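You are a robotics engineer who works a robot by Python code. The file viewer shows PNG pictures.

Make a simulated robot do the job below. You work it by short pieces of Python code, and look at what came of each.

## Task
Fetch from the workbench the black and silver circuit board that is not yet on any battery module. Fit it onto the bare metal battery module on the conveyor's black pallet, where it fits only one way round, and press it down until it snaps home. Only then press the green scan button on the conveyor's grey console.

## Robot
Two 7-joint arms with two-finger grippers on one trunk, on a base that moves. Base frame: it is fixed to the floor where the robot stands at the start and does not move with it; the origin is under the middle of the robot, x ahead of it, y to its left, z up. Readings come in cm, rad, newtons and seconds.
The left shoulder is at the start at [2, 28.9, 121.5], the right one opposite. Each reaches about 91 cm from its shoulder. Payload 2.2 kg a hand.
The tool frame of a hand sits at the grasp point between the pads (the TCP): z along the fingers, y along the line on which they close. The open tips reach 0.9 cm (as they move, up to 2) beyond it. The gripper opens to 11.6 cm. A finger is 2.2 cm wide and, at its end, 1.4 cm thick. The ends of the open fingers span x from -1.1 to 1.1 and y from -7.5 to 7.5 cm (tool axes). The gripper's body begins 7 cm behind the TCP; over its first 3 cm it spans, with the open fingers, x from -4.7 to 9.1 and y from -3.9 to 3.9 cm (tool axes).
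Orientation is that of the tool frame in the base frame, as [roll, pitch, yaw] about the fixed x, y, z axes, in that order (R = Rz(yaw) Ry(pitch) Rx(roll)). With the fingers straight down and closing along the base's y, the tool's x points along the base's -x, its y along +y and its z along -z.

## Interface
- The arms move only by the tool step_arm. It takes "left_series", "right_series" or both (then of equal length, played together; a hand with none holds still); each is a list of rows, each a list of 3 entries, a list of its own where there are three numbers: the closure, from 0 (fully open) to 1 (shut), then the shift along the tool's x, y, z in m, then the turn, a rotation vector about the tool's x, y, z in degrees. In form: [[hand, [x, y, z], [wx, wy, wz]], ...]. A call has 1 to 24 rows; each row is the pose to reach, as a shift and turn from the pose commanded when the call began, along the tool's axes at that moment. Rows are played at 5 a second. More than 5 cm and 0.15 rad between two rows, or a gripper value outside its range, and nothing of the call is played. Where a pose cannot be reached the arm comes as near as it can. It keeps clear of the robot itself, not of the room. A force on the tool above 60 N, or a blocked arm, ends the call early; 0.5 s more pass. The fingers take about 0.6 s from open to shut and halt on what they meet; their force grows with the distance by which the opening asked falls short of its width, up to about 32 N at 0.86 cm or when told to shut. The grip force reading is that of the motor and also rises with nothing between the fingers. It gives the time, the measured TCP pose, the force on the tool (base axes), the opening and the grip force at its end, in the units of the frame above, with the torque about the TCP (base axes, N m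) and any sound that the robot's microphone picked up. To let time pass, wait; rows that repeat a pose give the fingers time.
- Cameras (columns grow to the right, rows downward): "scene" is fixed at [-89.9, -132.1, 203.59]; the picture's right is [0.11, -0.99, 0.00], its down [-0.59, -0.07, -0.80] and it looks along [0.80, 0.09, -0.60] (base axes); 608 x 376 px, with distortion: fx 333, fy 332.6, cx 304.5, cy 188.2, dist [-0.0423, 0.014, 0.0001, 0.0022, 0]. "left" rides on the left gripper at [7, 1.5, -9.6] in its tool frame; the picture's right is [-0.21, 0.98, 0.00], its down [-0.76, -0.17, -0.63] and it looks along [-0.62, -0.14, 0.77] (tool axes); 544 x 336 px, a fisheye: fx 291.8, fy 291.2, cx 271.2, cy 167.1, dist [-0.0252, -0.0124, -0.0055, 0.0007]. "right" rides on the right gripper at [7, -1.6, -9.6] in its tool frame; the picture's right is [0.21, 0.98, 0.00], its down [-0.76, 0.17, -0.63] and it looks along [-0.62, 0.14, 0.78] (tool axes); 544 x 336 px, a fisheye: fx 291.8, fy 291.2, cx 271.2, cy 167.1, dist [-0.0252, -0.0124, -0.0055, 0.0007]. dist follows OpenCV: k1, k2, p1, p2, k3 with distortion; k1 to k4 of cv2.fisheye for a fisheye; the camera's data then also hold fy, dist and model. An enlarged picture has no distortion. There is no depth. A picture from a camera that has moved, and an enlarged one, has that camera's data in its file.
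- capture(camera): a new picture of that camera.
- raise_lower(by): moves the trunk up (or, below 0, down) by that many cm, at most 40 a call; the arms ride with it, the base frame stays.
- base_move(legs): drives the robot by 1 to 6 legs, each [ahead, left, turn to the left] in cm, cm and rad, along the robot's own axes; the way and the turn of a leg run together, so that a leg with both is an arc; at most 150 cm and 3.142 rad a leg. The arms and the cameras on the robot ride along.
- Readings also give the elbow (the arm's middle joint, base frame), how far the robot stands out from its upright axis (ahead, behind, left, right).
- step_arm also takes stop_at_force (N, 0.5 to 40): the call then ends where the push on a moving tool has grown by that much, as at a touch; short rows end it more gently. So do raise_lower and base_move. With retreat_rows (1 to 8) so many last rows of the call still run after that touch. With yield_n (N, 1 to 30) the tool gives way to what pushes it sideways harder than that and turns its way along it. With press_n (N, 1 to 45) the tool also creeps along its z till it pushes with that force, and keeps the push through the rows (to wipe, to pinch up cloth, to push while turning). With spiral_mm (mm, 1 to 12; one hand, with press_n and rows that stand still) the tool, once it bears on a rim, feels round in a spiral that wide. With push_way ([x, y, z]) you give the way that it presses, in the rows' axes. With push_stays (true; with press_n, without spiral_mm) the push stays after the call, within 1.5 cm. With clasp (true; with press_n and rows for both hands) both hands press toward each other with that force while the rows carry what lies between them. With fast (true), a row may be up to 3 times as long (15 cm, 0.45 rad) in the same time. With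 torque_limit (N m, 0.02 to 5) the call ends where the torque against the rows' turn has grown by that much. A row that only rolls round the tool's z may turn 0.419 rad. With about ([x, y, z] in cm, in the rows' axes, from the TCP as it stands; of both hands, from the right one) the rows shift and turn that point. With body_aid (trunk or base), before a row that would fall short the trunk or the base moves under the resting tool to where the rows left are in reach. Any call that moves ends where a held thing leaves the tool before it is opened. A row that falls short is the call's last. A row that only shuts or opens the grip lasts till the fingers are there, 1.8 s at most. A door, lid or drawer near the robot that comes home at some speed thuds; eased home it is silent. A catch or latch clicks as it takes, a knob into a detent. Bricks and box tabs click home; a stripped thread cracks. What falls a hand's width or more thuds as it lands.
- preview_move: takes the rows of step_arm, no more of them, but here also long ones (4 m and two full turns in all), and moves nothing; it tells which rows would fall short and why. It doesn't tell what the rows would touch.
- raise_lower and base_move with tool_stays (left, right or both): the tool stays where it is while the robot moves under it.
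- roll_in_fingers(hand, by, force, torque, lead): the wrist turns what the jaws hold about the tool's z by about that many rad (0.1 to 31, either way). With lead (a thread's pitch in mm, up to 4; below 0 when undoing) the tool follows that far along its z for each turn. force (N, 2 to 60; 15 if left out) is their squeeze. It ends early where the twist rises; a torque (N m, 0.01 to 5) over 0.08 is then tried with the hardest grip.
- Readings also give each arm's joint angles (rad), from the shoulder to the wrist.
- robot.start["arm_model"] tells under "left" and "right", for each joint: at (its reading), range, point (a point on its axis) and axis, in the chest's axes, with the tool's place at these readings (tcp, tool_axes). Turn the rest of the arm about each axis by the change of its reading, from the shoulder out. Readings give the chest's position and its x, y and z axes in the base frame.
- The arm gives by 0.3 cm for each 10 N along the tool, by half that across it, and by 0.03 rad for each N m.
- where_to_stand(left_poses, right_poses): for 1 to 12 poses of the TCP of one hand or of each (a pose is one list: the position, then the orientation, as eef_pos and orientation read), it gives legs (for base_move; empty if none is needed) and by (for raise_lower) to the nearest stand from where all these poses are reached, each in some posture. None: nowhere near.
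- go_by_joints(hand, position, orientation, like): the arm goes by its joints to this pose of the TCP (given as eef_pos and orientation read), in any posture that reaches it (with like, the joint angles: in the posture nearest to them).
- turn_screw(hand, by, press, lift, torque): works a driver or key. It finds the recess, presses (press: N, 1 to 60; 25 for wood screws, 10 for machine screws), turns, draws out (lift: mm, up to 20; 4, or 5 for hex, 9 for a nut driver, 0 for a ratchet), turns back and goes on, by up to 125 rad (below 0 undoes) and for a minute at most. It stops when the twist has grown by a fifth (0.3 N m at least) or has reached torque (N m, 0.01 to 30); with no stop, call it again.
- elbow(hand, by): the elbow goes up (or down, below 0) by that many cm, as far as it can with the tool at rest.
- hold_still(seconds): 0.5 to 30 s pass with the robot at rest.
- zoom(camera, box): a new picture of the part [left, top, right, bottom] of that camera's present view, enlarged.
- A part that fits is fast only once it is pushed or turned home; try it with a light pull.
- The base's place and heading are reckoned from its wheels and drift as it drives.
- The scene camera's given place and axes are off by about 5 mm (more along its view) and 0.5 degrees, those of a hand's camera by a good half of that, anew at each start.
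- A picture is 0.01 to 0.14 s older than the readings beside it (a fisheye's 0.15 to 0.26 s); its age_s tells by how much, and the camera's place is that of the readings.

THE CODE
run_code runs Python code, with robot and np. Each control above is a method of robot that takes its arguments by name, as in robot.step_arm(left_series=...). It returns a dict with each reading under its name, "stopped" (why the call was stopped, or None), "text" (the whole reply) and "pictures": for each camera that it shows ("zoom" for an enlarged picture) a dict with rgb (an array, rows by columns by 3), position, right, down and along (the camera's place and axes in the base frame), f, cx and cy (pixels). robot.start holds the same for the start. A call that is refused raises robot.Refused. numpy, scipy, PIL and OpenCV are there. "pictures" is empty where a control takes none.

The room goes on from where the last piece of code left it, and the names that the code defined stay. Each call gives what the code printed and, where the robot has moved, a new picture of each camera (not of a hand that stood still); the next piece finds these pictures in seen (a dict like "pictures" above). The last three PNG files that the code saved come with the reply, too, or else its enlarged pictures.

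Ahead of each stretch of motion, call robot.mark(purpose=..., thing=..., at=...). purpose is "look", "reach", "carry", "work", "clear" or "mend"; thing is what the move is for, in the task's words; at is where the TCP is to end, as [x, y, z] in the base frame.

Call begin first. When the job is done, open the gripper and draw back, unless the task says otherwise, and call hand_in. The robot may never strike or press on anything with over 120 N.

Request:
begin()

```text
The code runs in /workdir/runs/start0.
time_s: 0.0
left_eef_pos: [47.36, -0.99, 126.08]
left_orientation: [3.141, 0.0, 3.14]
left_wrist_force: [0.1, 0.2, 0.0]
left_ft_torque: [0.01, 0.01, 0.01]
left_grip_width: 11.45
left_grip_force: 0.0
left_joint angles: [2.602, -0.126, 0.75, 1.295, -0.281, -1.365, 0.775]
left_elbow: [22.26, 22.25, 150.95]
right_eef_pos: [35.92, -53.24, 127.23]
right_orientation: [3.14, -0.001, -3.142]
right_wrist_force: [-0.7, 0.4, -0.3]
right_ft_torque: [0.0, 0.01, -0.01]
right_grip_width: 11.43
right_grip_force: 0.0
right_joint angles: [2.93, -0.021, -0.74, 1.775, 0.168, -1.225, -0.784]
right_elbow: [12.15, -30.14, 156.68]
trunk travel left (down, up): [-35.8, 13.2]
robot x, y, heading: [0.18, 0.22, -0.0]
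stands out: [52.9, 27.5, 35.0, 60.8]
chest position: [0.38, -0.28, 121.41]
chest axes: [[1.0, 0.0, -0.0032], [0.0, 1.0, 0.0024], [0.0032, -0.0024, 1.0]]
at 0 s; pictures: scene, right, left
```

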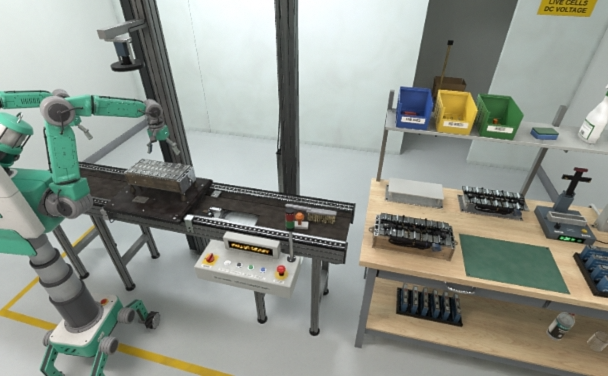

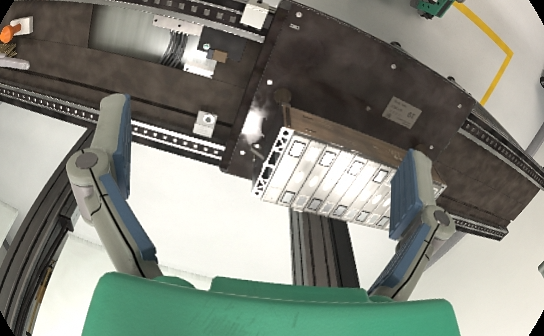

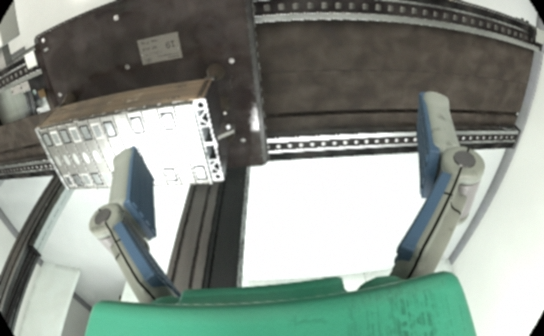

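```python
import os
print(robot.start.keys())
for k,v in robot.start['pictures'].items():
    print(k,{a:(b if a!='rgb' else b.shape) for a,b in v.items()})
print(robot.start['arm_model'])
z1=robot.zoom(camera='scene',box=[360,165,540,275])
z2=robot.zoom(camera='scene',box=[110,140,230,215])
z3=robot.zoom(camera='scene',box=[185,205,345,305])
```

```text
dict_keys(['stopped', 'text', 'time_s', 'left_eef_pos', 'left_orientation', 'left_wrist_force', 'left_ft_torque', 'left_grip_width', 'left_grip_force', 'left_joint angles', 'left_elbow', 'right_eef_pos', 'right_orientation', 'right_wrist_force', 'right_ft_torque', 'right_grip_width', 'right_grip_force', 'right_joint angles', 'right_elbow', 'trunk travel left (down, up)', 'robot x, y, heading', 'stands out', 'chest position', 'chest axes', 'pictures', 'arm_model'])
scene {'position': array([ -89.9 , -132.1 ,  203.59]), 'right': array([ 0.1112, -0.9938,  0.    ]), 'down': array([-0.5936, -0.0664, -0.802 ]), 'along': array([ 0.797 ,  0.0892, -0.5973]), 'f': 333.0, 'cx': 304.5, 'cy': 188.2, 'fy': 332.6, 'dist': array([-0.0423,  0.014 ,  0.0001,  0.0022,  0.    ]), 'model': 'radial', 'age_s': 0.071, 'rgb': (376, 608, 3)}
right {'position': array([ 28.96, -54.89, 136.67]), 'right': array([-2.149e-01,  9.766e-01,  8.000e-04]), 'down': array([0.7566, 0.1659, 0.6325]), 'along': array([ 0.6176,  0.1365, -0.7746]), 'f': 291.8, 'cx': 271.2, 'cy': 167.1, 'fy': 291.2, 'dist': array([-0.0252, -0.0124, -0.0055,  0.0007]), 'model': 'fisheye', 'age_s': 0.215, 'rgb': (336, 544, 3)}
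left {'position': array([ 40.4 ,   0.56, 135.7 ]), 'right': array([2.157e-01, 9.764e-01, 2.000e-04]), 'down': array([ 0.7566, -0.1673,  0.6322]), 'along': array([ 0.6173, -0.1362, -0.7747]), 'f': 291.8, 'cx': 271.2, 'cy': 167.1, 'fy': 291.2, 'dist': array([-0.0252, -0.0124, -0.0055,  0.0007]), 'model': 'fisheye', 'age_s': 0.245, 'rgb': (336, 544, 3)}
{'left': {'at': [2.60176, -0.12619, 0.74979, 1.29538, -0.2817, -1.36432, 0.7751], 'range': [[-1.15192, 2.96706], [-0.40143, 2.56563], [-2.56563, 2.56563], [0.03491, 2.51327], [-2.86234, 2.86234], [-2.00713, 2.00713], [-3.00197, 3.00197]], 'point': [[1.61, 21.85, 0.06], [1.61, 29.14, 0.04], [7.14, 27.79, 9.35], [21.89, 22.52, 29.69], [30.46, 15.36, 30.52], [46.48, -0.3, 26.01], [46.51, -0.33, 20.51]], 'axis': [[0.0, -1.0, 0.0024], [-0.8595, 0.0012, 0.5112], [-0.5071, 0.1238, -0.8529], [0.6328, 0.7253, -0.271], [-0.701, 0.6853, 0.1973], [-0.6993, -0.7149, -0.0015], [-0.0066, 0.0043, 1.0]], 'slides': [False, False, False, False, False, False, False], 'tcp': [46.61, -0.39, 5.25], 'tool_axes': [[-1.0, -0.0007, -0.0066], [-0.0006, 1.0, -0.0043], [0.0066, -0.0043, -1.0]]}, 'right': {'at': [2.92988, -0.02007, -0.74019, 1.77448, 0.16738, -1.2247, -0.78348], 'range': [[-1.15192, 2.96706], [-0.40143, 2.56563], [-2.56563, 2.56563], [0.03491, 2.51327], [-2.86234, 2.86234], [-2.00713, 2.00713], [-3.00197, 3.00197]], 'point': [[1.6, -21.28, 0.16], [1.6, -28.57, 0.18], [3.86, -28.33, 10.86], [11.4, -29.87, 35.35], [19.68, -37.38, 34.68], [34.95, -52.58, 27.07], [34.98, -52.6, 21.57]], 'axis': [[0.0, -1.0, 0.0024], [0.9783, -0.0005, -0.207], [0.2069, 0.0224, 0.9781], [0.6568, 0.7378, -0.1558], [0.6683, -0.6652, -0.333], [-0.7058, -0.7084, -0.0012], [0.0056, -0.0039, -1.0]], 'slides': [False, False, False, False, False, False, False], 'tcp':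 [35.07, -52.66, 6.31], 'tool_axes': [[-1.0, 0.0, -0.0056], [0.0, 1.0, -0.0039], [0.0056, -0.0039, -1.0]]}}
at 0 s; pictures: 002_zoom.png, 003_zoom.png, 004_zoom.png
```

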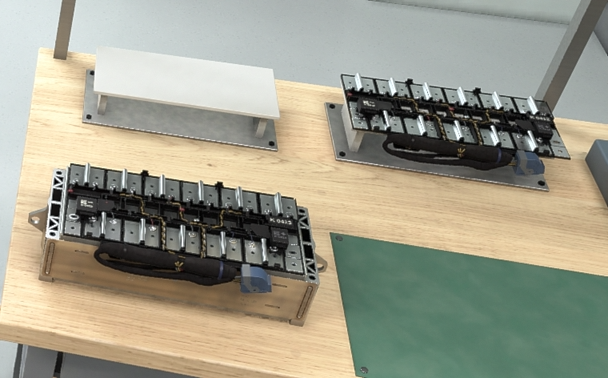

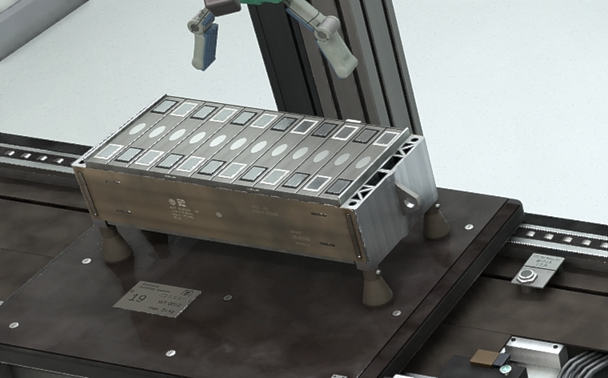

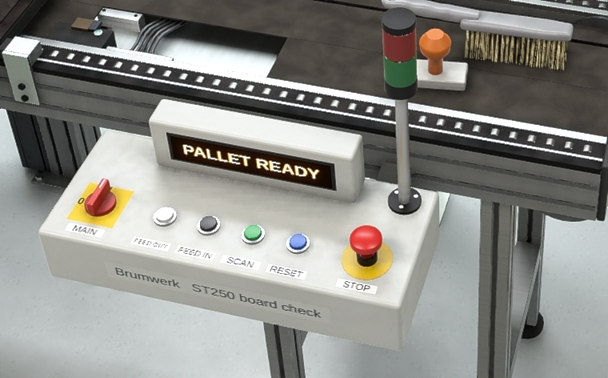

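```python
z4=robot.zoom(camera='scene',box=[450,175,540,231])
z5=robot.zoom(camera='scene',box=[365,203,465,265])
z6=robot.zoom(camera='scene',box=[120,150,205,203])
```

```text
at 0 s; pictures: 005_zoom.png, 006_zoom.png, 007_zoom.png
```

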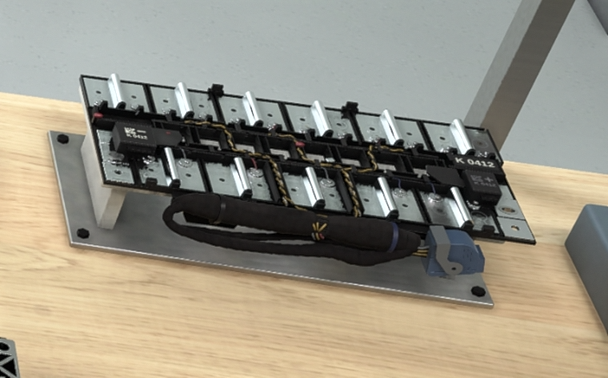

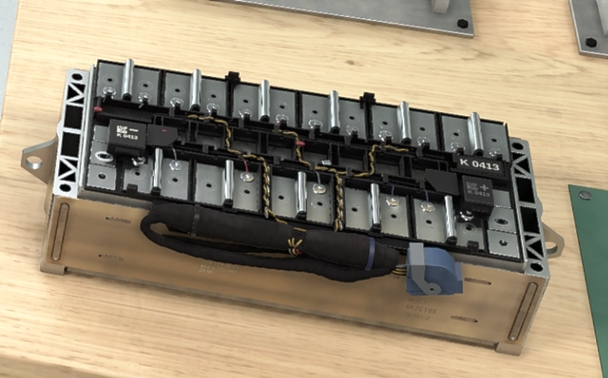

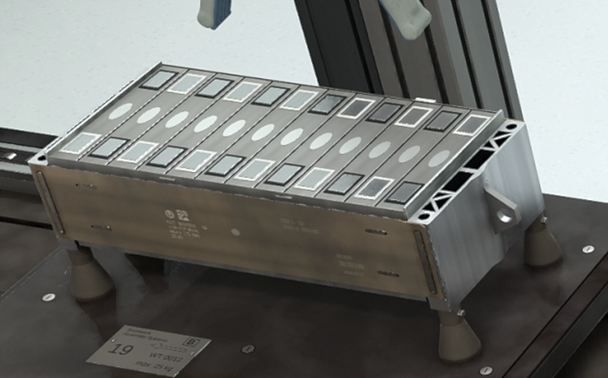

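```python
z7=robot.zoom(camera='right',box=[235,95,455,245])
z8=robot.zoom(camera='left',box=[25,65,245,205])
z9=robot.zoom(camera='right',box=[235,115,355,215])
```

```text
at 0 s; pictures: 008_zoom.png, 009_zoom.png, 010_zoom.png
```

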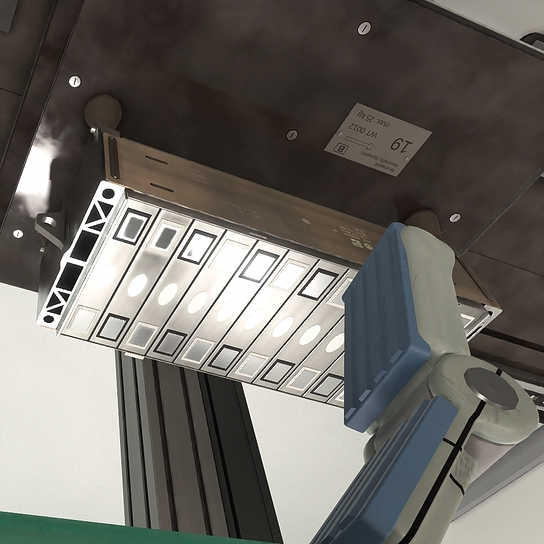

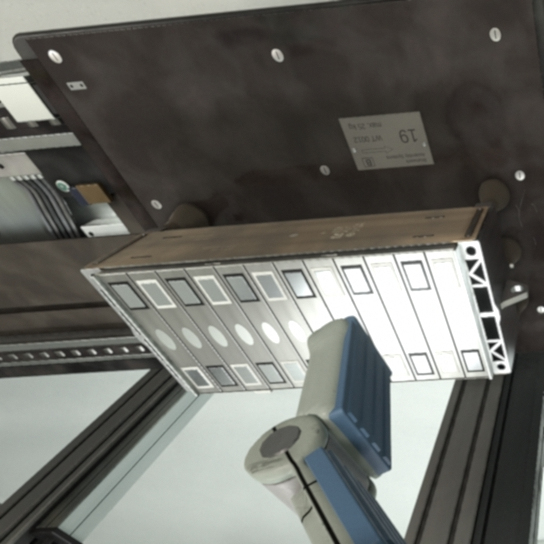

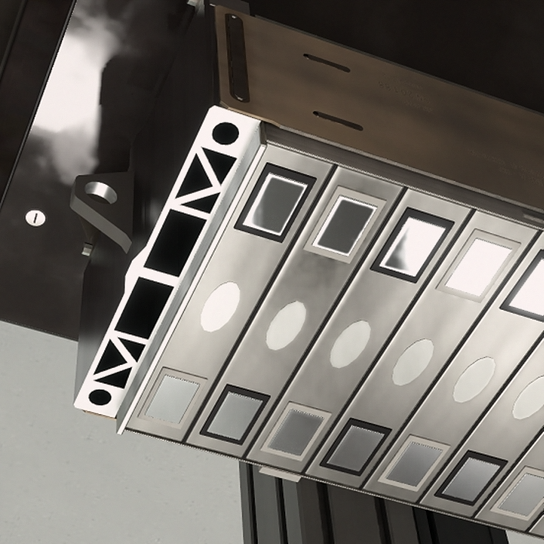

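```python
import cv2
from PIL import Image, ImageDraw
from scipy.spatial.transform import Rotation as Rot
np.set_printoptions(precision=3,suppress=True,linewidth=150)
def P(z): return z['pictures']['zoom']
print({a:(b if a!='rgb' else b.shape) for a,b in P(z9).items()})
print({a:(b if a!='rgb' else b.shape) for a,b in P(z6).items()})
def ray(p,u,v):
    f=p['f'];fy=p.get('fy',f)
    K=np.array([[f,0,p['cx']],[0,fy,p['cy']],[0,0,1.]])
    pt=np.array([[[u,v]]],float)
    m=p.get('model')
    if m=='fisheye': x,y=cv2.fisheye.undistortPoints(pt,K,np.array(p['dist'],float))[0,0]
    elif m=='radial': x,y=cv2.undistortPoints(pt,K,np.array(p['dist'],float))[0,0]
    else: x,y=(u-p['cx'])/f,(v-p['cy'])/fy
    d=np.array(p['right'])*x+np.array(p['down'])*y+np.array(p['along'])
    return np.array(p['position'],float),d/np.linalg.norm(d)
def proj(p,X):
    X=np.atleast_2d(np.array(X,float))-np.array(p['position'])
    C=np.stack([X@p['right'],X@p['down'],X@p['along']],1)
    f=p['f'];fy=p.get('fy',f)
    K=np.array([[f,0,p['cx']],[0,fy,p['cy']],[0,0,1.]])
    m=p.get('model')
    if m=='fisheye': return cv2.fisheye.projectPoints(C[None],np.zeros(3),np.zeros(3),K,np.array(p['dist'],float))[0][0]
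    d=np.array(p['dist'],float) if m=='radial' else np.zeros(5)
    return cv2.projectPoints(C,np.zeros(3),np.zeros(3),K,d)[0][:,0]
def onz(p,u,v,z):
    o,d=ray(p,u,v); return o+d*(z-o[2])/d[2]
def tri(*obs):
    A=np.zeros((3,3));b=np.zeros(3);rs=[]
    for p,u,v in obs:
        o,d=ray(p,u,v);M=np.eye(3)-np.outer(d,d);A+=M;b+=M@o;rs.append((o,M))
    X=np.linalg.solve(A,b)
    return X,np.array([np.linalg.norm(M@(X-o)) for o,M in rs])
def up(p,name,s=2,box=None):
    im=Image.fromarray(p['rgb'])
    if box: im=im.crop(box)
    im.resize((int(im.width*s),int(im.height*s)),Image.LANCZOS).save(name)
za=robot.zoom(camera='scene',box=[122,153,168,186])
zb=robot.zoom(camera='scene',box=[152,155,202,190])
zc=robot.zoom(camera='left',box=[140,80,240,195])
```

```text
{'position': array([ 28.96, -54.89, 136.67]), 'right': array([-0.215,  0.977,  0.001]), 'down': array([0.757, 0.166, 0.632]), 'along': array([ 0.618,  0.137, -0.775]), 'f': 1278.0, 'cx': 161.1, 'cy': 281.5, 'age_s': 0.215, 'rgb': (544, 544, 3)}
{'position': array([ -89.9 , -132.1 ,  203.59]), 'right': array([ 0.111, -0.994,  0.   ]), 'down': array([-0.594, -0.066, -0.802]), 'along': array([ 0.797,  0.089, -0.597]), 'f': 2314.8, 'cx': 1303.4, 'cy': 271.6, 'age_s': 0.071, 'rgb': (378, 608, 3)}
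at 0 s; pictures: 011_zoom.png, 012_zoom.png, 013_zoom.png
```

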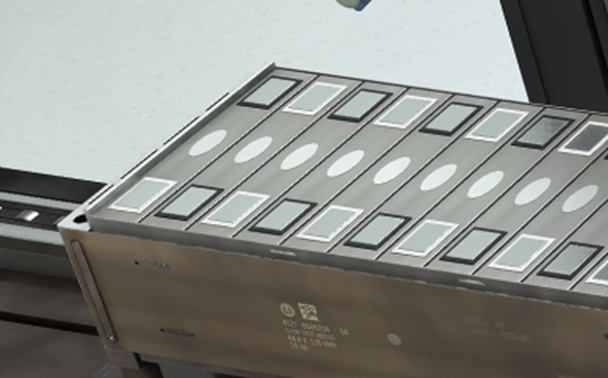

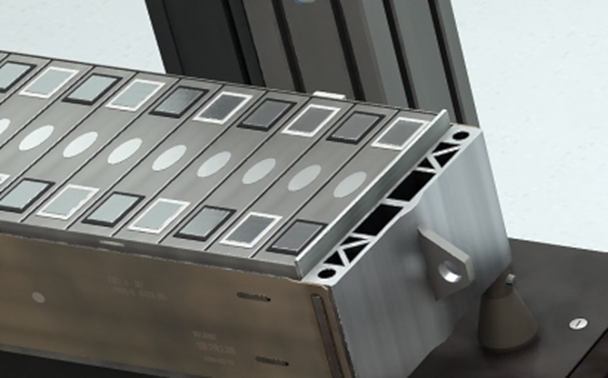

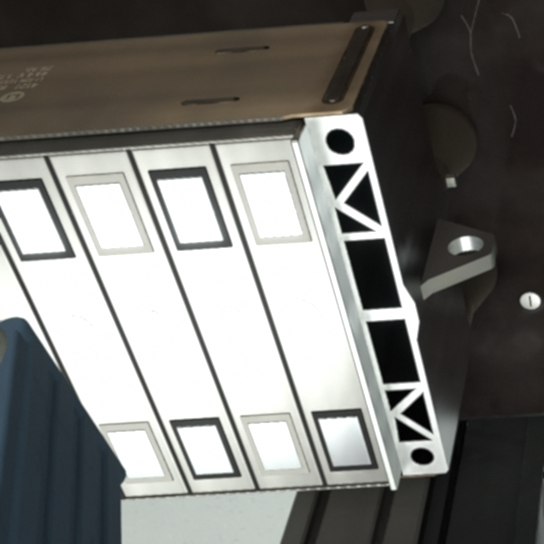

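```python
a=tri((P(z9),225,132),(P(zb),326,273));b=tri((P(z9),100,397),(P(zb),460,135));c=tri((P(zc),339,141),(P(za),80,219))
print(a,b,c)
zz=(a[0][2]+b[0][2]+c[0][2])/3
for nm,p,u,v in [('Rn',z9,225,132),('Rf',z9,100,397),('Ln',zc,339,141),('Lf',zc,421,456)]:
    print(nm,onz(P(p),u,v,zz))
zd=robot.zoom(camera='left',box=[28,100,128,200])
ze=robot.zoom(camera='right',box=[305,140,405,240])
zf=robot.zoom(camera='right',box=[390,150,470,230])
```

```text
(array([ 52.156, -46.564,  97.476]), array([0.959, 0.959])) (array([ 64.545, -48.88 ,  98.628]), array([1.101, 1.101])) (array([ 55.452, -12.764,  98.672]), array([1.001, 1.001]))
Rn [ 52.424 -47.379  98.259]
Rf [ 66.235 -49.279  98.259]
Ln [ 56.584 -13.566  98.259]
Lf [ 70.312 -15.483  98.259]
at 0 s; pictures: 014_zoom.png, 015_zoom.png, 016_zoom.png
```

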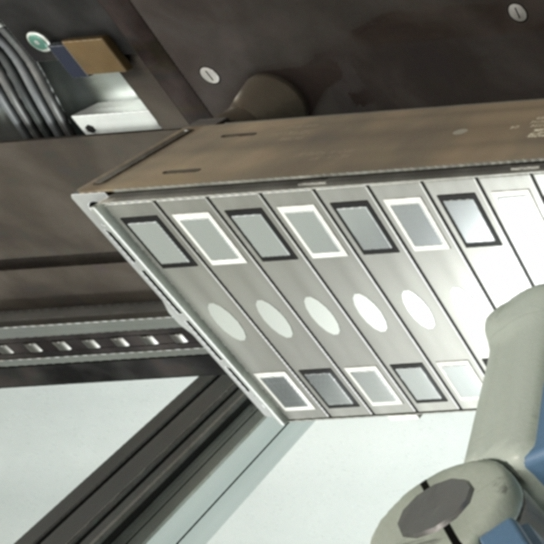

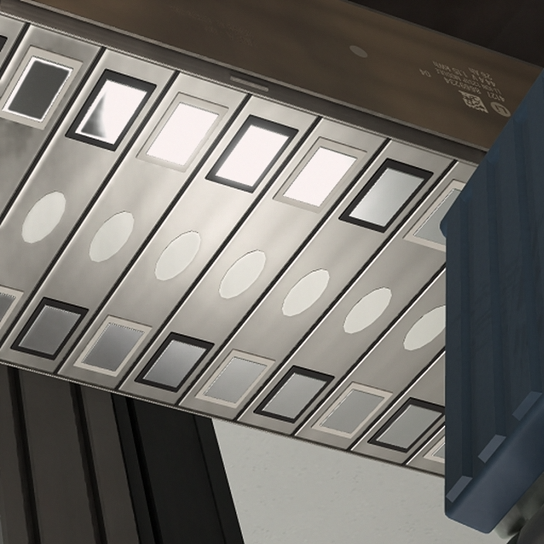

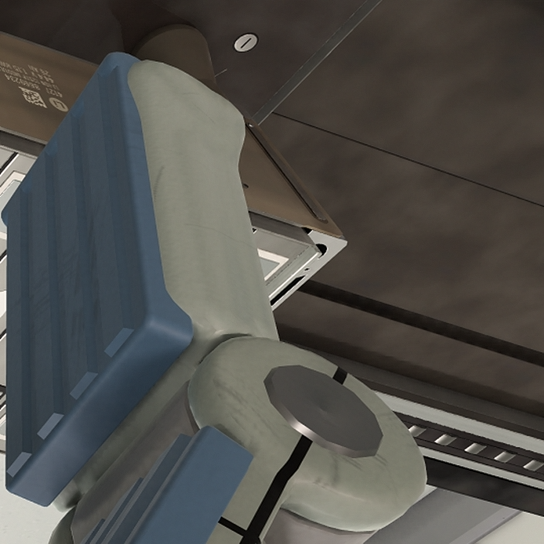

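```python
S=robot.start['pictures']['scene']
R_=[(220,306),(286,326),(350,344),(413,362),(474,379)]
L_=[(226,322),(273,319),(321,316),(370,313),(419,309)]
S_=[(349,185),(304,178),(259,171),(214,164),(168,158)]
for r,l,s in zip(R_,L_,S_):
    X,e=tri((P(z9),*r),(P(zd),*l)); print(X,e,proj(P(zb),X),s)
up(S,'s2.png',2.5)
zg=robot.zoom(camera='scene',box=[230,230,470,376])
zh=robot.zoom(camera='scene',box=[0,220,250,376])
Image.fromarray(P(zg)['rgb']).save('a.png');Image.fromarray(P(zh)['rgb']).save('b.png')
```

```text
[ 58.533 -46.036 100.127] [0.195 0.195] [[371.378 153.023]] (349, 185)
[ 58.91  -43.363 100.162] [0.213 0.213] [[325.704 145.501]] (304, 178)
[ 59.299 -40.707 100.135] [0.205 0.205] [[280.94 138.88]] (259, 171)
[ 59.705 -38.017 100.104] [0.201 0.201] [[236.007 132.162]] (214, 164)
[ 60.088 -35.34  100.043] [0.217 0.217] [[191.517 126.204]] (168, 158)
at 0 s; pictures: s2.png, a.png, b.png
```

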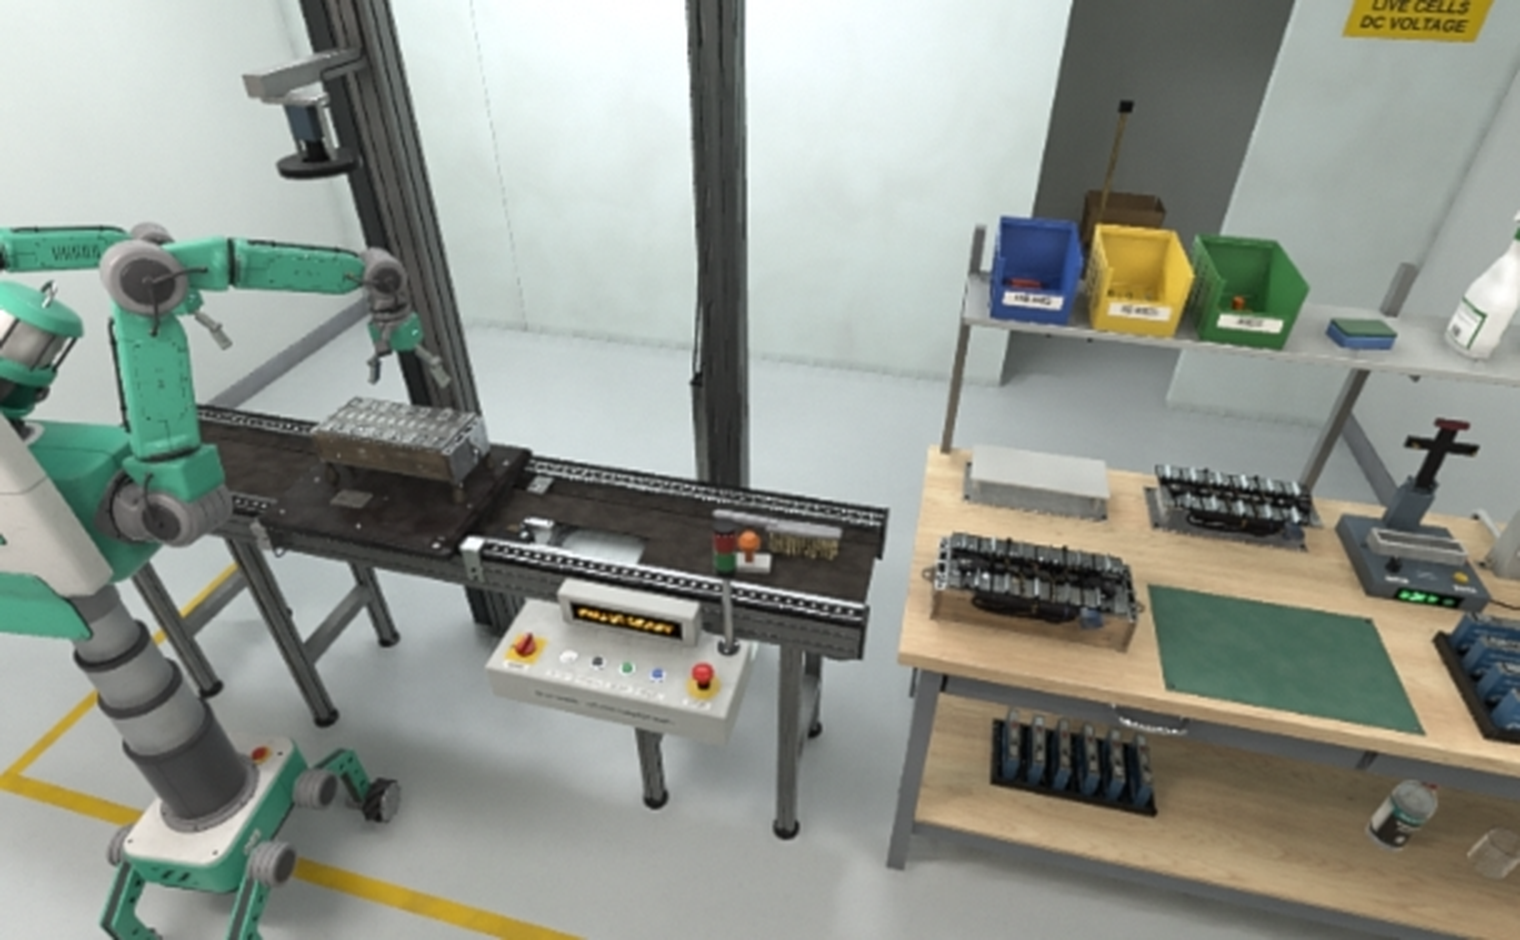

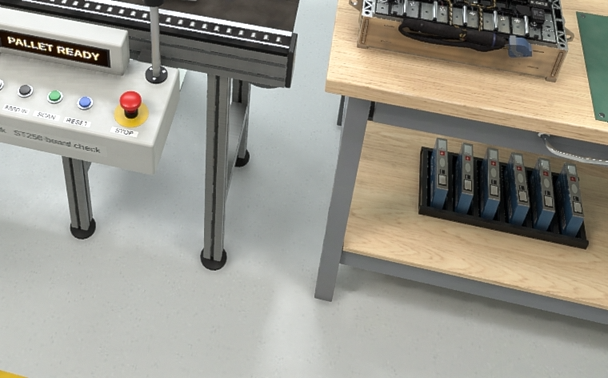

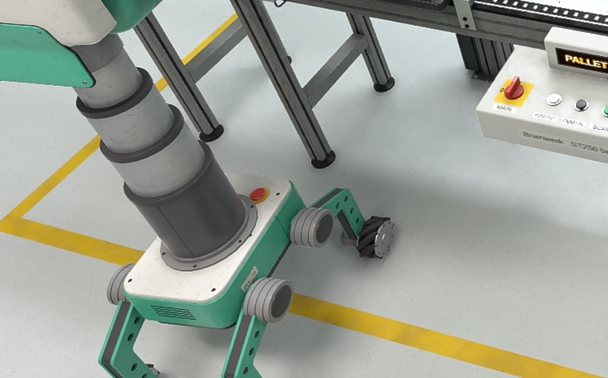

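```python
from scipy.optimize import least_squares
def corr(p,w,t=(0,0,0)):
    q=dict(p);M=np.stack([p['right'],p['down'],p['along']],1)
    M2=M@Rot.from_rotvec(w).as_matrix()
    q['right'],q['down'],q['along']=M2.T
    q['position']=np.array(p['position'])+M@np.array(t)
    return q
OV=np.array([tri((P(z9),*r),(P(zd),*l))[0] for r,l in zip(R_,L_)])
sol=least_squares(lambda w:np.r_[(proj(corr(P(zb),w),OV)-np.array(S_)).ravel()/10,w/0.006],np.zeros(3))
ws=sol.x;print(np.degrees(ws))
Sc=corr(S,ws)
def s2(u,v,z): return onz(Sc,(u+.5)/2.5-.5,(v+.5)/2.5-.5,z)
print('floor line',s2(10,785,0),s2(560,935,0))
print('conv legs',s2(326,718,0),s2(655,799,0),s2(786,830,0),s2(210,688,0),s2(389,638,0))
print('bench leg',s2(895,868,0))
for z in (80,85,88,90,92):
    print(z,'bench corner',s2(899,652,z),s2(1519,762,z),s2(929,446,z))
# reference module holes
for z in (90,95,100,105):
    q=[onz(corr(P(z5),ws),u,v,z) for u,v in [(65,187),(78,74),(536,268),(517,141)]]
    print(z,np.array(q),np.linalg.norm(q[0]-q[2]),np.linalg.norm(q[0]-q[1]))
for nm,p,u,v in [('Rn',z9,225,132),('Rf',z9,100,397),('Ln',zc,339,141),('Lf',zc,421,456)]:
    print(nm,onz(P(p),u,v,99.5))
```

```text
[0.43  0.3   0.186]
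floor line [16.655 90.555  0.   ] [ -3.822 -74.811   0.   ]
conv legs [48.787 13.22  -0.   ] [ 34.024 -89.933   0.   ] [  28.89  -125.866    0.   ] [55.035 55.45   0.   ] [81.32   8.943  0.   ]
bench leg [  21.458 -154.01     0.   ]
80 bench corner [  21.496 -147.091   80.   ] [   6.918 -253.245   80.   ] [  93.522 -156.789   80.   ]
85 bench corner [  16.99  -146.485   85.   ] [   3.001 -248.344   85.   ] [  86.101 -155.79    85.   ]
88 bench corner [  14.286 -146.121   88.   ] [   0.651 -245.403   88.   ] [  81.649 -155.191   88.   ]
90 bench corner [  12.483 -145.878   90.   ] [  -0.916 -243.443   90.   ] [  78.68  -154.791   90.   ]
92 bench corner [  10.68  -145.635   92.   ] [  -2.482 -241.482   92.   ] [  75.712 -154.392   92.   ]
90 [[  30.35  -154.305   90.   ]
 [  44.556 -156.352   90.   ]
 [  25.17  -189.911   90.   ]
 [  39.825 -192.011   90.   ]] 35.980472248839455 14.352582389189442
95 [[  25.057 -153.327   95.   ]
 [  38.637 -155.285   95.   ]
 [  20.105 -187.366   95.   ]
 [  34.115 -189.374   95.   ]] 34.396685284809216 13.720811001338843
100 [[  19.763 -152.35   100.   ]
 [  32.719 -154.217  100.   ]
 [  15.04  -184.821  100.   ]
 [  28.404 -186.737  100.   ]] 32.81289832077896 13.089039613488286
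105 [[  14.47  -151.373  105.   ]
 [  26.8   -153.15   105.   ]
 [   9.975 -182.276  105.   ]
 [  22.694 -184.099  105.   ]] 31.22911135674869 12.457268225637721
Rn [ 51.666 -47.622  99.5  ]
Rf [ 65.03  -49.461  99.5  ]
Ln [ 56.048 -13.098  99.5  ]
Lf [ 69.32  -14.951  99.5  ]
at 0 s; pictures: none, as the robot has not moved
```

```python
for z in (88,90,92,94,96):
    q=np.array([onz(corr(P(z4),ws),u,v,z) for u,v in [(103,184),(80,75),(536,241),(488,128)]])
    print(z,q.mean(0),np.linalg.norm(q[0]-q[2]),np.linalg.norm(q[1]-q[3]),np.linalg.norm(q[0]-q[1]),np.linalg.norm(q[2]-q[3]),np.degrees(np.arctan2(*(q[0]-q[2])[:2])))
for z in (95,96,97):
    q=np.array([onz(corr(P(z5),ws),u,v,z) for u,v in [(83,190),(96,59),(524,260),(505,122)]])
    print('ref',z,q.mean(0),np.linalg.norm(q[0]-q[2]),np.linalg.norm(q[1]-q[3]),np.linalg.norm(q[0]-q[1]),np.linalg.norm(q[2]-q[3]),np.degrees(np.arctan2(*(q[0]-q[2])[:2])))
print('post',s2(947,450,85))
for z in (120,125,130,135,140): print(z,s2(963,318,z),s2(973,275,z))
zi=robot.zoom(camera='scene',box=[365,75,485,200])
zj=robot.zoom(camera='scene',box=[456,180,496,212])
zk=robot.zoom(camera='scene',box=[490,185,534,220])
```

```text
88 [  68.95  -224.117   88.   ] 33.312811044239766 33.55295782048417 16.237265316300267 15.830035328530414 6.835994651848667
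90 [  66.201 -222.525   90.   ] 32.73641497114973 32.97240659943592 15.956319467761451 15.556135591035293 6.835994651848698
92 [  63.453 -220.933   92.   ] 32.1600188980597 32.391855378387675 15.675373619222665 15.282235853540172 6.8359946518486785
94 [  60.704 -219.341   94.   ] 31.583622824969602 31.811304157339393 15.394427770683826 15.008336116045061 6.835994651848671
96 [  57.956 -217.749   96.   ] 31.007226751879568 31.23075293629112 15.113481922145043 14.73443637854994 6.835994651848652
ref 95 [  30.689 -171.814   95.   ] 32.2518228586907 32.355207754588044 16.012618013110774 15.637791368270106 7.168397529213835
ref 96 [  29.579 -171.449   96.   ] 31.954817399083986 32.0572502285305 15.865158596837572 15.493783712240361 7.168397529213839
ref 97 [  28.468 -171.083   97.   ] 31.65781193947732 31.759292702472944 15.717699180564303 15.3497760562106 7.168397529213856
post [  84.795 -160.174   85.   ]
120 [  87.1  -159.43  120.  ] [ 112.368 -164.167  120.   ]
125 [  76.512 -157.795  125.   ] [ 100.269 -162.249  125.   ]
130 [  65.925 -156.161  130.   ] [  88.17  -160.331  130.   ]
135 [  55.338 -154.526  135.   ] [  76.072 -158.413  135.   ]
140 [  44.75  -152.891  140.   ] [  63.973 -156.495  140.   ]
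at 0 s; pictures: 019_zoom.png, 020_zoom.png, 021_zoom.png
```

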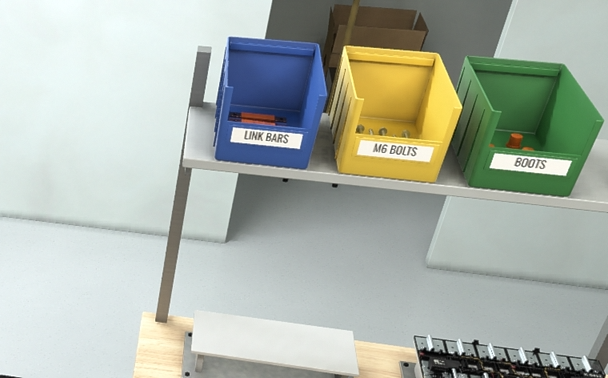

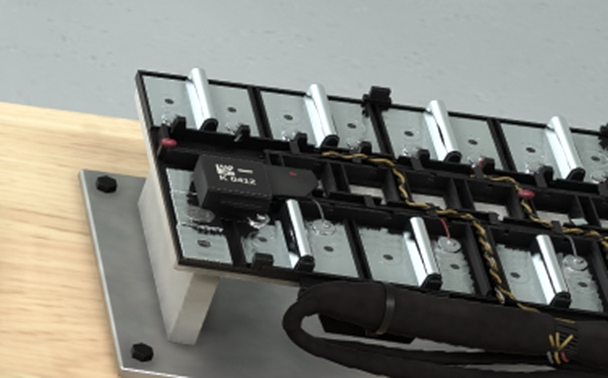

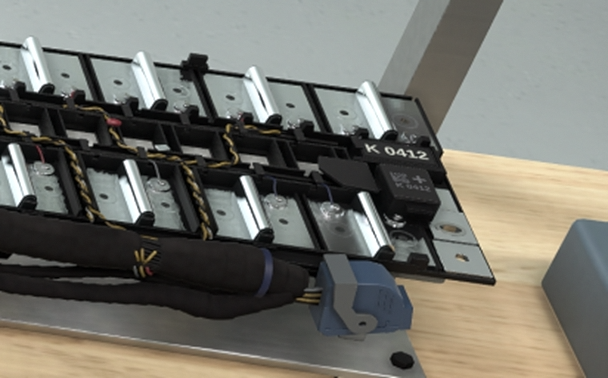

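```python
zl=robot.zoom(camera='scene',box=[368,222,418,255])
zm=robot.zoom(camera='scene',box=[415,212,462,242])
zn=robot.zoom(camera='scene',box=[410,232,462,264])
up(P(zl),'a.png',2);up(P(zm),'b.png',2);up(P(zn),'c.png',2)
```

```text
at 0 s; pictures: a.png, b.png, c.png
```

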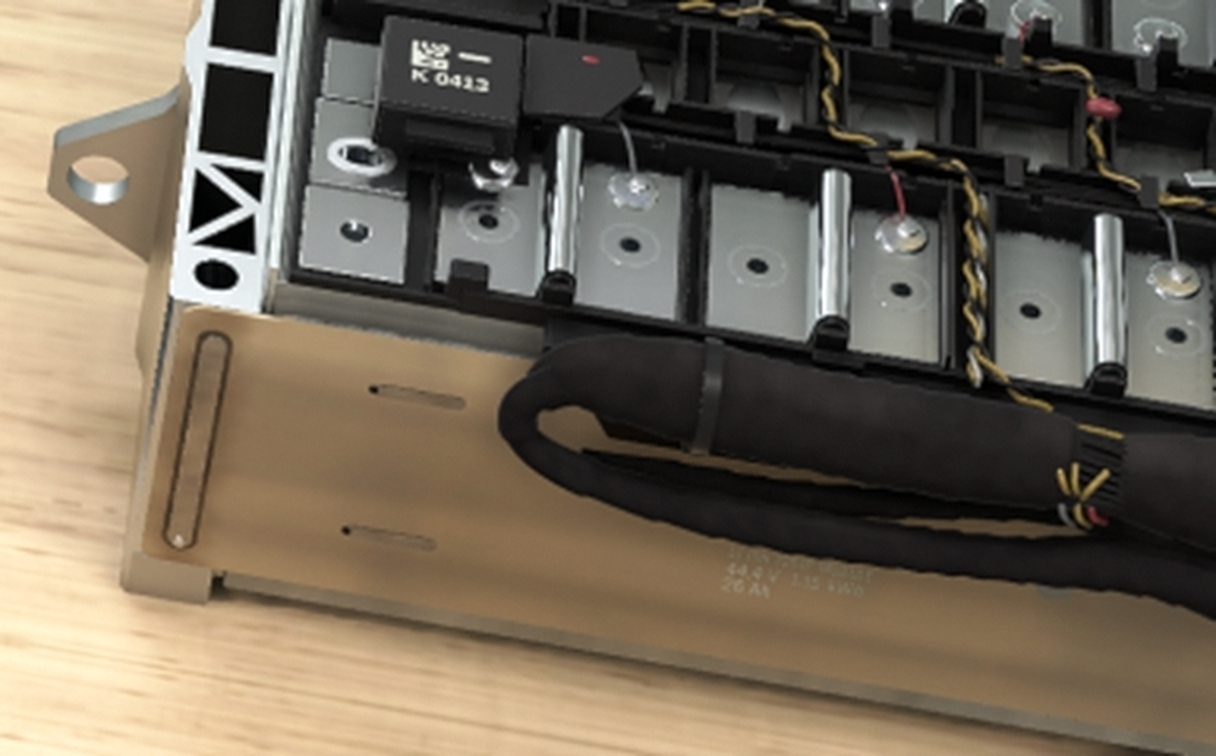

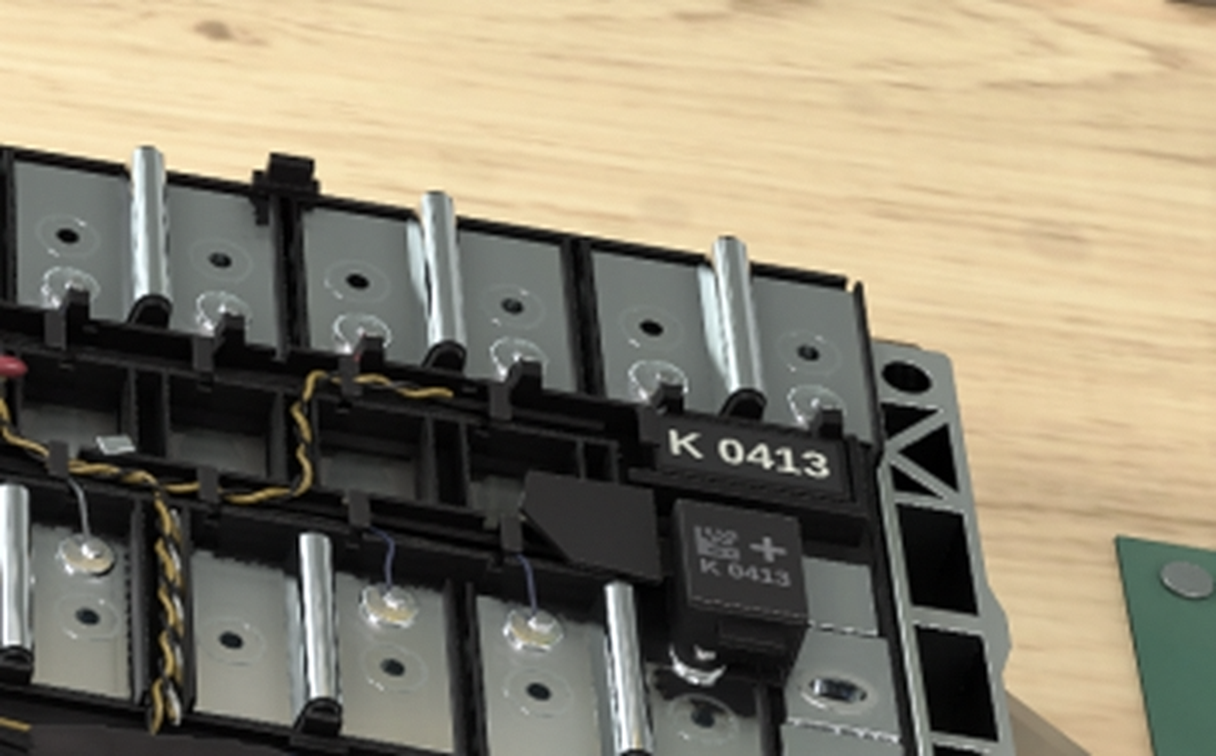

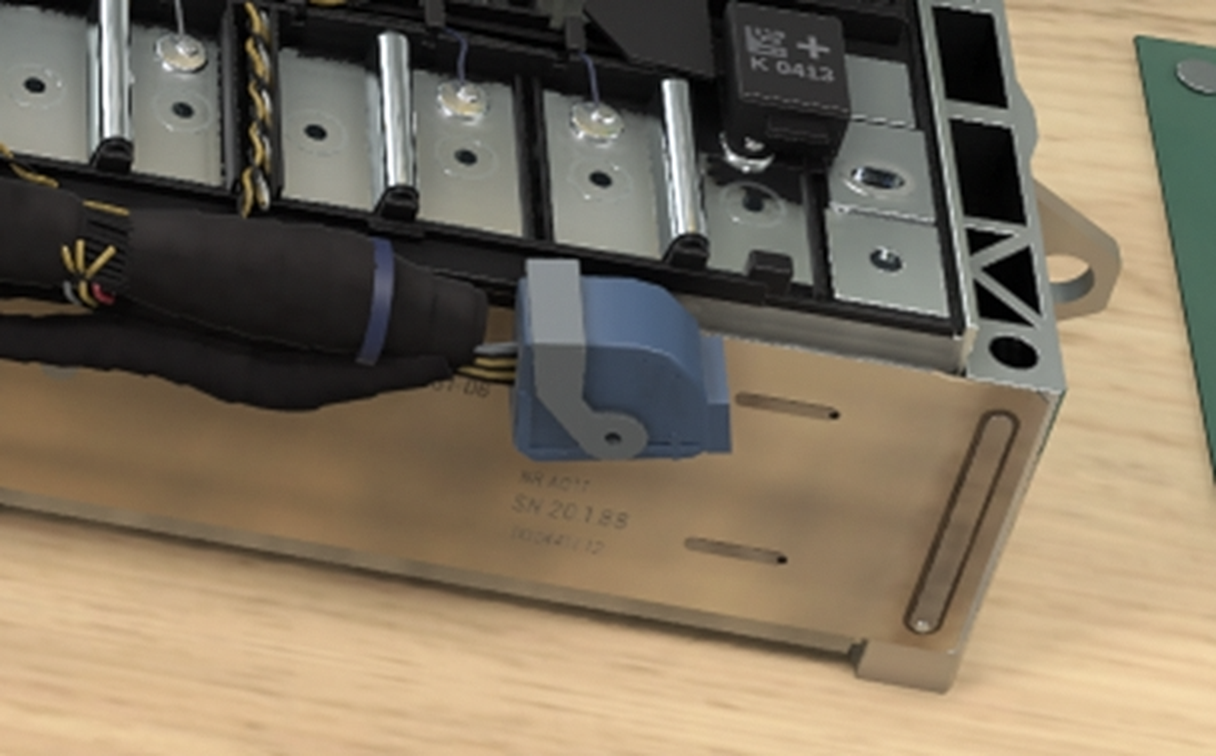

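```python
th=np.radians(-7.3)
Rr=Rot.from_euler('z',th).as_matrix()
def room(p): return np.array(p)@Rr
def base(p): return Rr@np.array(p,float)
print('wheel',onz(corr(P(zh),ws),385,239,7),onz(corr(P(zh),ws),381,257,0))
Z3=corr(P(z3),ws)
print('console post foot',room(s2(655,799,0)))
for z in (70,75,80,85):
    print(z,'console front corners',room(onz(Z3,38,230,z)),room(onz(Z3,418,297,z)),'green',room(onz(Z3,253,232,z)),'tower foot',room(onz(Z3,404,201,z)))
for z in (95,100,105,110): print(z,'tower top',room(onz(Z3,399,18,z)))
for z in (145,150,155,160): print(z,'scanner',room(s2(315,168,z)))
print('module',room([60.5,-31.3,100]),'board',room([63.5,-221,92]))
print('shelf',room(s2(963,318,131)),room(s2(1500,372,131)),'post',room(s2(947,450,85)),room(s2(1308,492,85)))
print('bench',room(s2(899,652,85)),room(s2(1519,762,85)),room(s2(895,868,0)))
for z in (100,105,110,115,120): print(z,'press top',room(s2(1452,427,z)))
print('press base',room(s2(1338,540,85)),room(s2(1365,600,85)))
print(robot.where_to_stand(left_poses=[[63.5,-221,93,np.pi,0,np.pi/2+th],[63.5,-221,99,np.pi,0,np.pi/2+th]])['text'])
zo=robot.zoom(camera='right',box=[0,0,280,170])
zp=robot.zoom(camera='scene',box=[0,10,200,160])
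```

```text
wheel [ 20.515 -23.219   7.   ] [ 19.056 -20.803   0.   ]
console post foot [ 45.176 -84.881   0.   ]
70 console front corners [ 25.259 -60.487  70.   ] [  26.531 -114.297   70.   ] green [ 31.775 -89.452  70.   ] tower foot [  41.979 -108.211   70.   ]
75 console front corners [ 21.604 -63.555  75.   ] [  22.829 -115.351   75.   ] green [ 27.876 -91.436  75.   ] tower foot [  37.698 -109.493   75.   ]
80 console front corners [ 17.95  -66.623  80.   ] [  19.126 -116.404   80.   ] green [ 23.978 -93.42   80.   ] tower foot [  33.418 -110.774   80.   ]
85 console front corners [ 14.295 -69.691  85.   ] [  15.424 -117.458   85.   ] green [ 20.079 -95.403  85.   ] tower foot [  29.138 -112.056   85.   ]
95 tower top [  51.947 -105.402   95.   ]
100 tower top [  46.222 -107.108  100.   ]
105 tower top [  40.497 -108.814  105.   ]
110 tower top [  34.772 -110.52   110.   ]
145 scanner [102.675  12.041 145.   ]
150 scanner [ 87.736  -1.143 150.   ]
155 scanner [ 72.796 -14.327 155.   ]
160 scanner [ 57.857 -27.512 160.   ]
module [ 63.987 -23.359 100.   ] board [  91.067 -211.14    92.   ]
shelf [  83.091 -146.463  131.   ] [  84.411 -242.325  131.   ] post [ 104.46  -148.101   85.   ] [ 106.73  -232.352   85.   ]
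bench [  35.465 -143.138   85.   ] [  34.533 -245.949   85.   ] [  40.853 -150.035    0.   ]
100 press top [ 118.992 -261.333  100.   ]
105 press top [ 109.754 -255.595  105.   ]
110 press top [ 100.517 -249.857  110.   ]
115 press top [  91.28  -244.119  115.   ]
120 press top [  82.042 -238.381  120.   ]
press base [  89.363 -233.907   85.   ] [  70.325 -233.485   85.   ]
legs: None
by: None
at 0 s; pictures: scene, 026_zoom.png, 027_zoom.png
```

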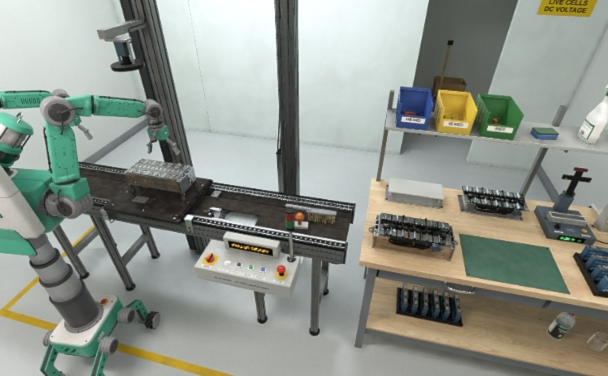

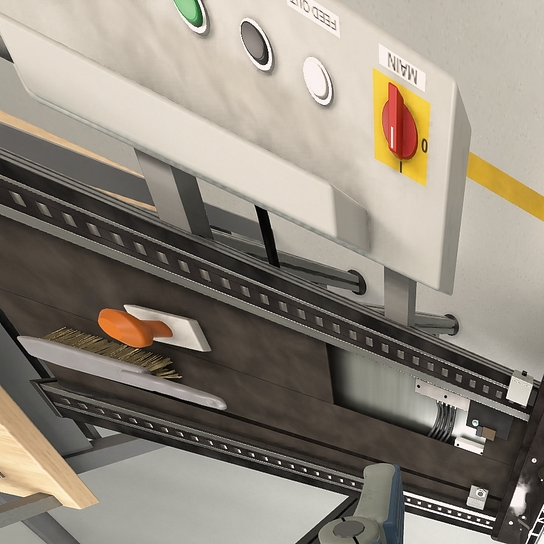

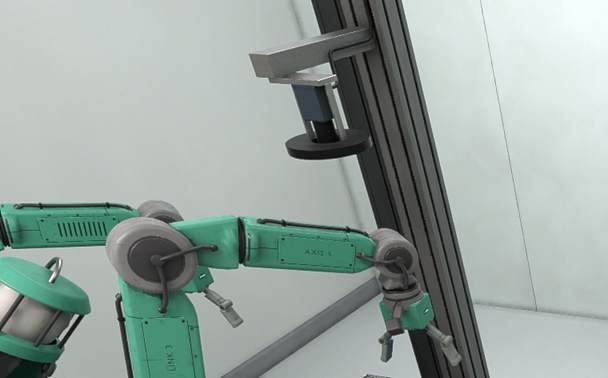

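```python
for nm,a_,b_ in [('white',(317,78),(164,214)),('black',(256,42),(208,222)),('green',(188,2),(253,231)),('corner',(456,79),(38,230))]:
    X,e=tri((P(zo),*a_),(Z3,*b_));print(nm,X,room(X),e)
AM=robot.start['arm_model']
def fk(h,q):
    m=AM[h];R=np.eye(3);t=np.zeros(3);pts=[]
    for i in range(7):
        p=np.array(m['point'][i]);ax=np.array(m['axis'][i]);ax=ax/np.linalg.norm(ax)
        pts.append(R@p+t)
        Ri=Rot.from_rotvec(ax*(q[i]-m['at'][i])).as_matrix()
        t=t+R@(p-Ri@p);R=R@Ri
    return R@np.array(m['tcp'])+t,R@np.array(m['tool_axes']).T,np.array(pts)
def Rdown(az): # camera looks along azimuth az
    return Rot.from_euler('xyz',[np.pi,0,np.pi+az]).as_matrix()
def ik(h,p,R,q0):
    rg=np.array(AM[h]['range'])
    def f(q):
        pp,RR,_=fk(h,q);return np.r_[pp-p,30*Rot.from_matrix(RR.T@R).as_rotvec(),0.1*(q-q0)]
    s=least_squares(f,np.clip(q0,rg[:,0]+1e-3,rg[:,1]-1e-3),bounds=(rg[:,0],rg[:,1]));return s.x,np.linalg.norm(s.fun[:6])
q=np.array(AM['left']['at'])
p0=fk('left',q)[0]
for tgt in ([15,88,-22],[25,86,-22],[15,88,-28]):
    q=np.array(AM['left']['at'])
    for s in np.linspace(0,1,15):
        q,e=ik('left',p0+(np.array(tgt)-p0)*s,Rdown(0),q)
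    print(tgt,q,e,fk('left',q)[2][[3,5]])
```

```text
white [ 12.404 -84.097  81.407] [ 22.99  -81.839  81.407] [0.038 0.038]
black [ 11.646 -89.999  81.416] [ 22.987 -87.79   81.416] [0.103 0.103]
green [ 10.839 -95.995  81.36 ] [ 22.948 -93.84   81.36 ] [0.125 0.125]
corner [  8.771 -68.713  80.698] [ 17.431 -67.041  80.698] [0.013 0.013]
[15, 88, -22] [ 2.141  1.978  1.327  1.254 -1.875 -1.77  -0.727] 0.00028371895971871403 [[-7.755 63.742 -6.979]
 [14.995 88.001 -1.239]]
[25, 86, -22] [ 2.587  1.841  0.903  1.19  -1.917 -1.784 -0.602] 0.0003194000665731487 [[-0.595 64.852 -7.309]
 [24.996 86.001 -1.239]]
[15, 88, -28] [ 2.318  2.031  1.131  1.23  -1.951 -1.697 -0.753] 0.00031103909822683984 [[ -7.448  62.982 -10.299]
 [ 14.995  88.001  -7.239]]
at 0 s; pictures: none, as the robot has not moved
```

```python
last=robot.start
def legs_to(cur,wps):
    # cur: base-frame x,y,heading ; wps: room X,Y,heading(deg)
    out=[];x=np.array(cur[:2],float);h=cur[2]
    for X,Y,H in wps:
        t=base([X,Y,0])[:2];h2=np.radians(H)+th;w=h2-h
        d=Rot.from_euler('z',-(h+w/2)).apply([*(t-x),0])[:2]
        if abs(w)>1e-6: d*= (w/2)/np.sin(w/2)
        out.append([float(d[0]),float(d[1]),float(w)]);x=t;h=h2
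    return out
L=legs_to(last['robot x, y, heading'],[(-11,-52,-40),(-13,-110,-90),(6,-190,-90)]);print(L)
robot.mark(purpose='reach',thing='circuit board on the workbench',at=base([5,-237,126]).tolist())
last=robot.base_move(legs=L);print(last['text'])
```

```text
[[4.122499829213342, -54.810623385072404, -0.8255407361933178], [53.39895993631219, -27.178709483652565, -0.8726646259971649], [80.0, 19.000000000000007, 0.0]]
time_s: 10.3
left_eef_pos: [-11.92, -237.25, 126.25]
left_orientation: [3.141, 0.0, 1.519]
left_wrist_force: [0.0, 0.4, -0.1]
left_ft_torque: [0.03, 0.01, -0.03]
left_grip_width: 11.45
left_grip_force: 0.1
left_joint angles: [2.602, -0.129, 0.75, 1.293, -0.281, -1.367, 0.777]
left_elbow: [12.43, -213.71, 151.04]
right_eef_pos: [-63.51, -223.02, 127.12]
right_orientation: [3.139, 0.0, 1.518]
right_wrist_force: [0.7, -0.9, -0.5]
right_ft_torque: [-0.02, 0.02, 0.03]
right_grip_width: 11.43
right_grip_force: 0.0
right_joint angles: [2.93, -0.017, -0.742, 1.773, 0.166, -1.225, -0.785]
right_elbow: [-39.22, -200.4, 156.6]
trunk travel left (down, up): [-35.8, 13.2]
robot x, y, heading: [-8.32, -190.34, -1.62]
stands out: [52.7, 29.9, 35.0, 60.9]
chest position: [-8.61, -190.55, 121.45]
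chest axes: [[-0.0527, -0.9986, -0.0027], [0.9986, -0.0527, 0.0024], [-0.0025, -0.0025, 1.0]]
at 10 s; pictures: scene, right, left
```

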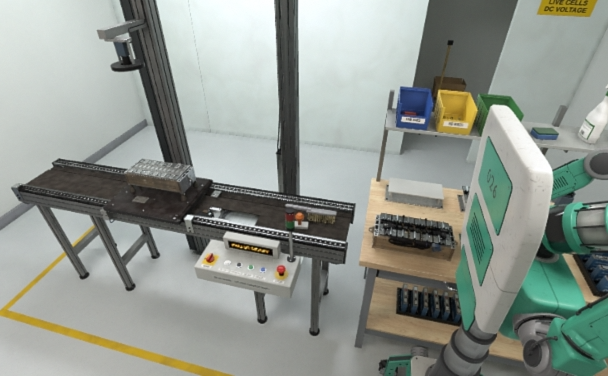

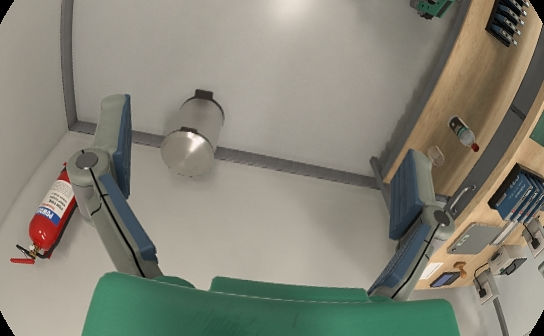

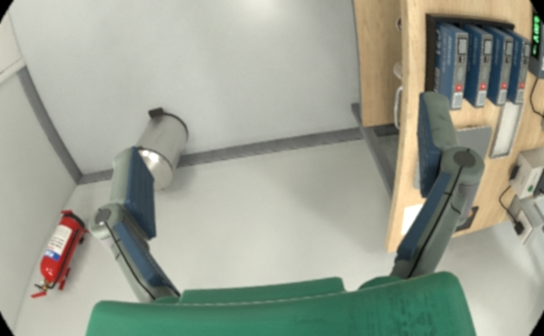

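```python
print(last['stopped'])
Lc=seen['left'];Rc=seen['right']
for u,v in [(400,3),(402,80),(395,180),(387,250)]: print(room(onz(Lc,u,v,85)))
for u,v in [(80,184),(190,165),(350,138),(22,75)]: print('wall',room(onz(Lc,u,v,0)))
y1=robot.zoom(camera='scene',box=[340,290,480,376])
y2=robot.zoom(camera='right',box=[390,0,544,150])
y3=robot.zoom(camera='left',box=[380,0,544,150])
```

```text
None
[  41.576 -236.573   85.   ]
[  42.321 -252.333   85.   ]
[  43.707 -279.278   85.   ]
[  46.557 -311.347   85.   ]
wall [-142.785 -335.598    0.   ]
wall [ -45.269 -330.938    0.   ]
wall [  51.496 -324.649    0.   ]
wall [-146.607 -239.386    0.   ]
at 10 s; pictures: 031_zoom.png, 032_zoom.png, 033_zoom.png
```

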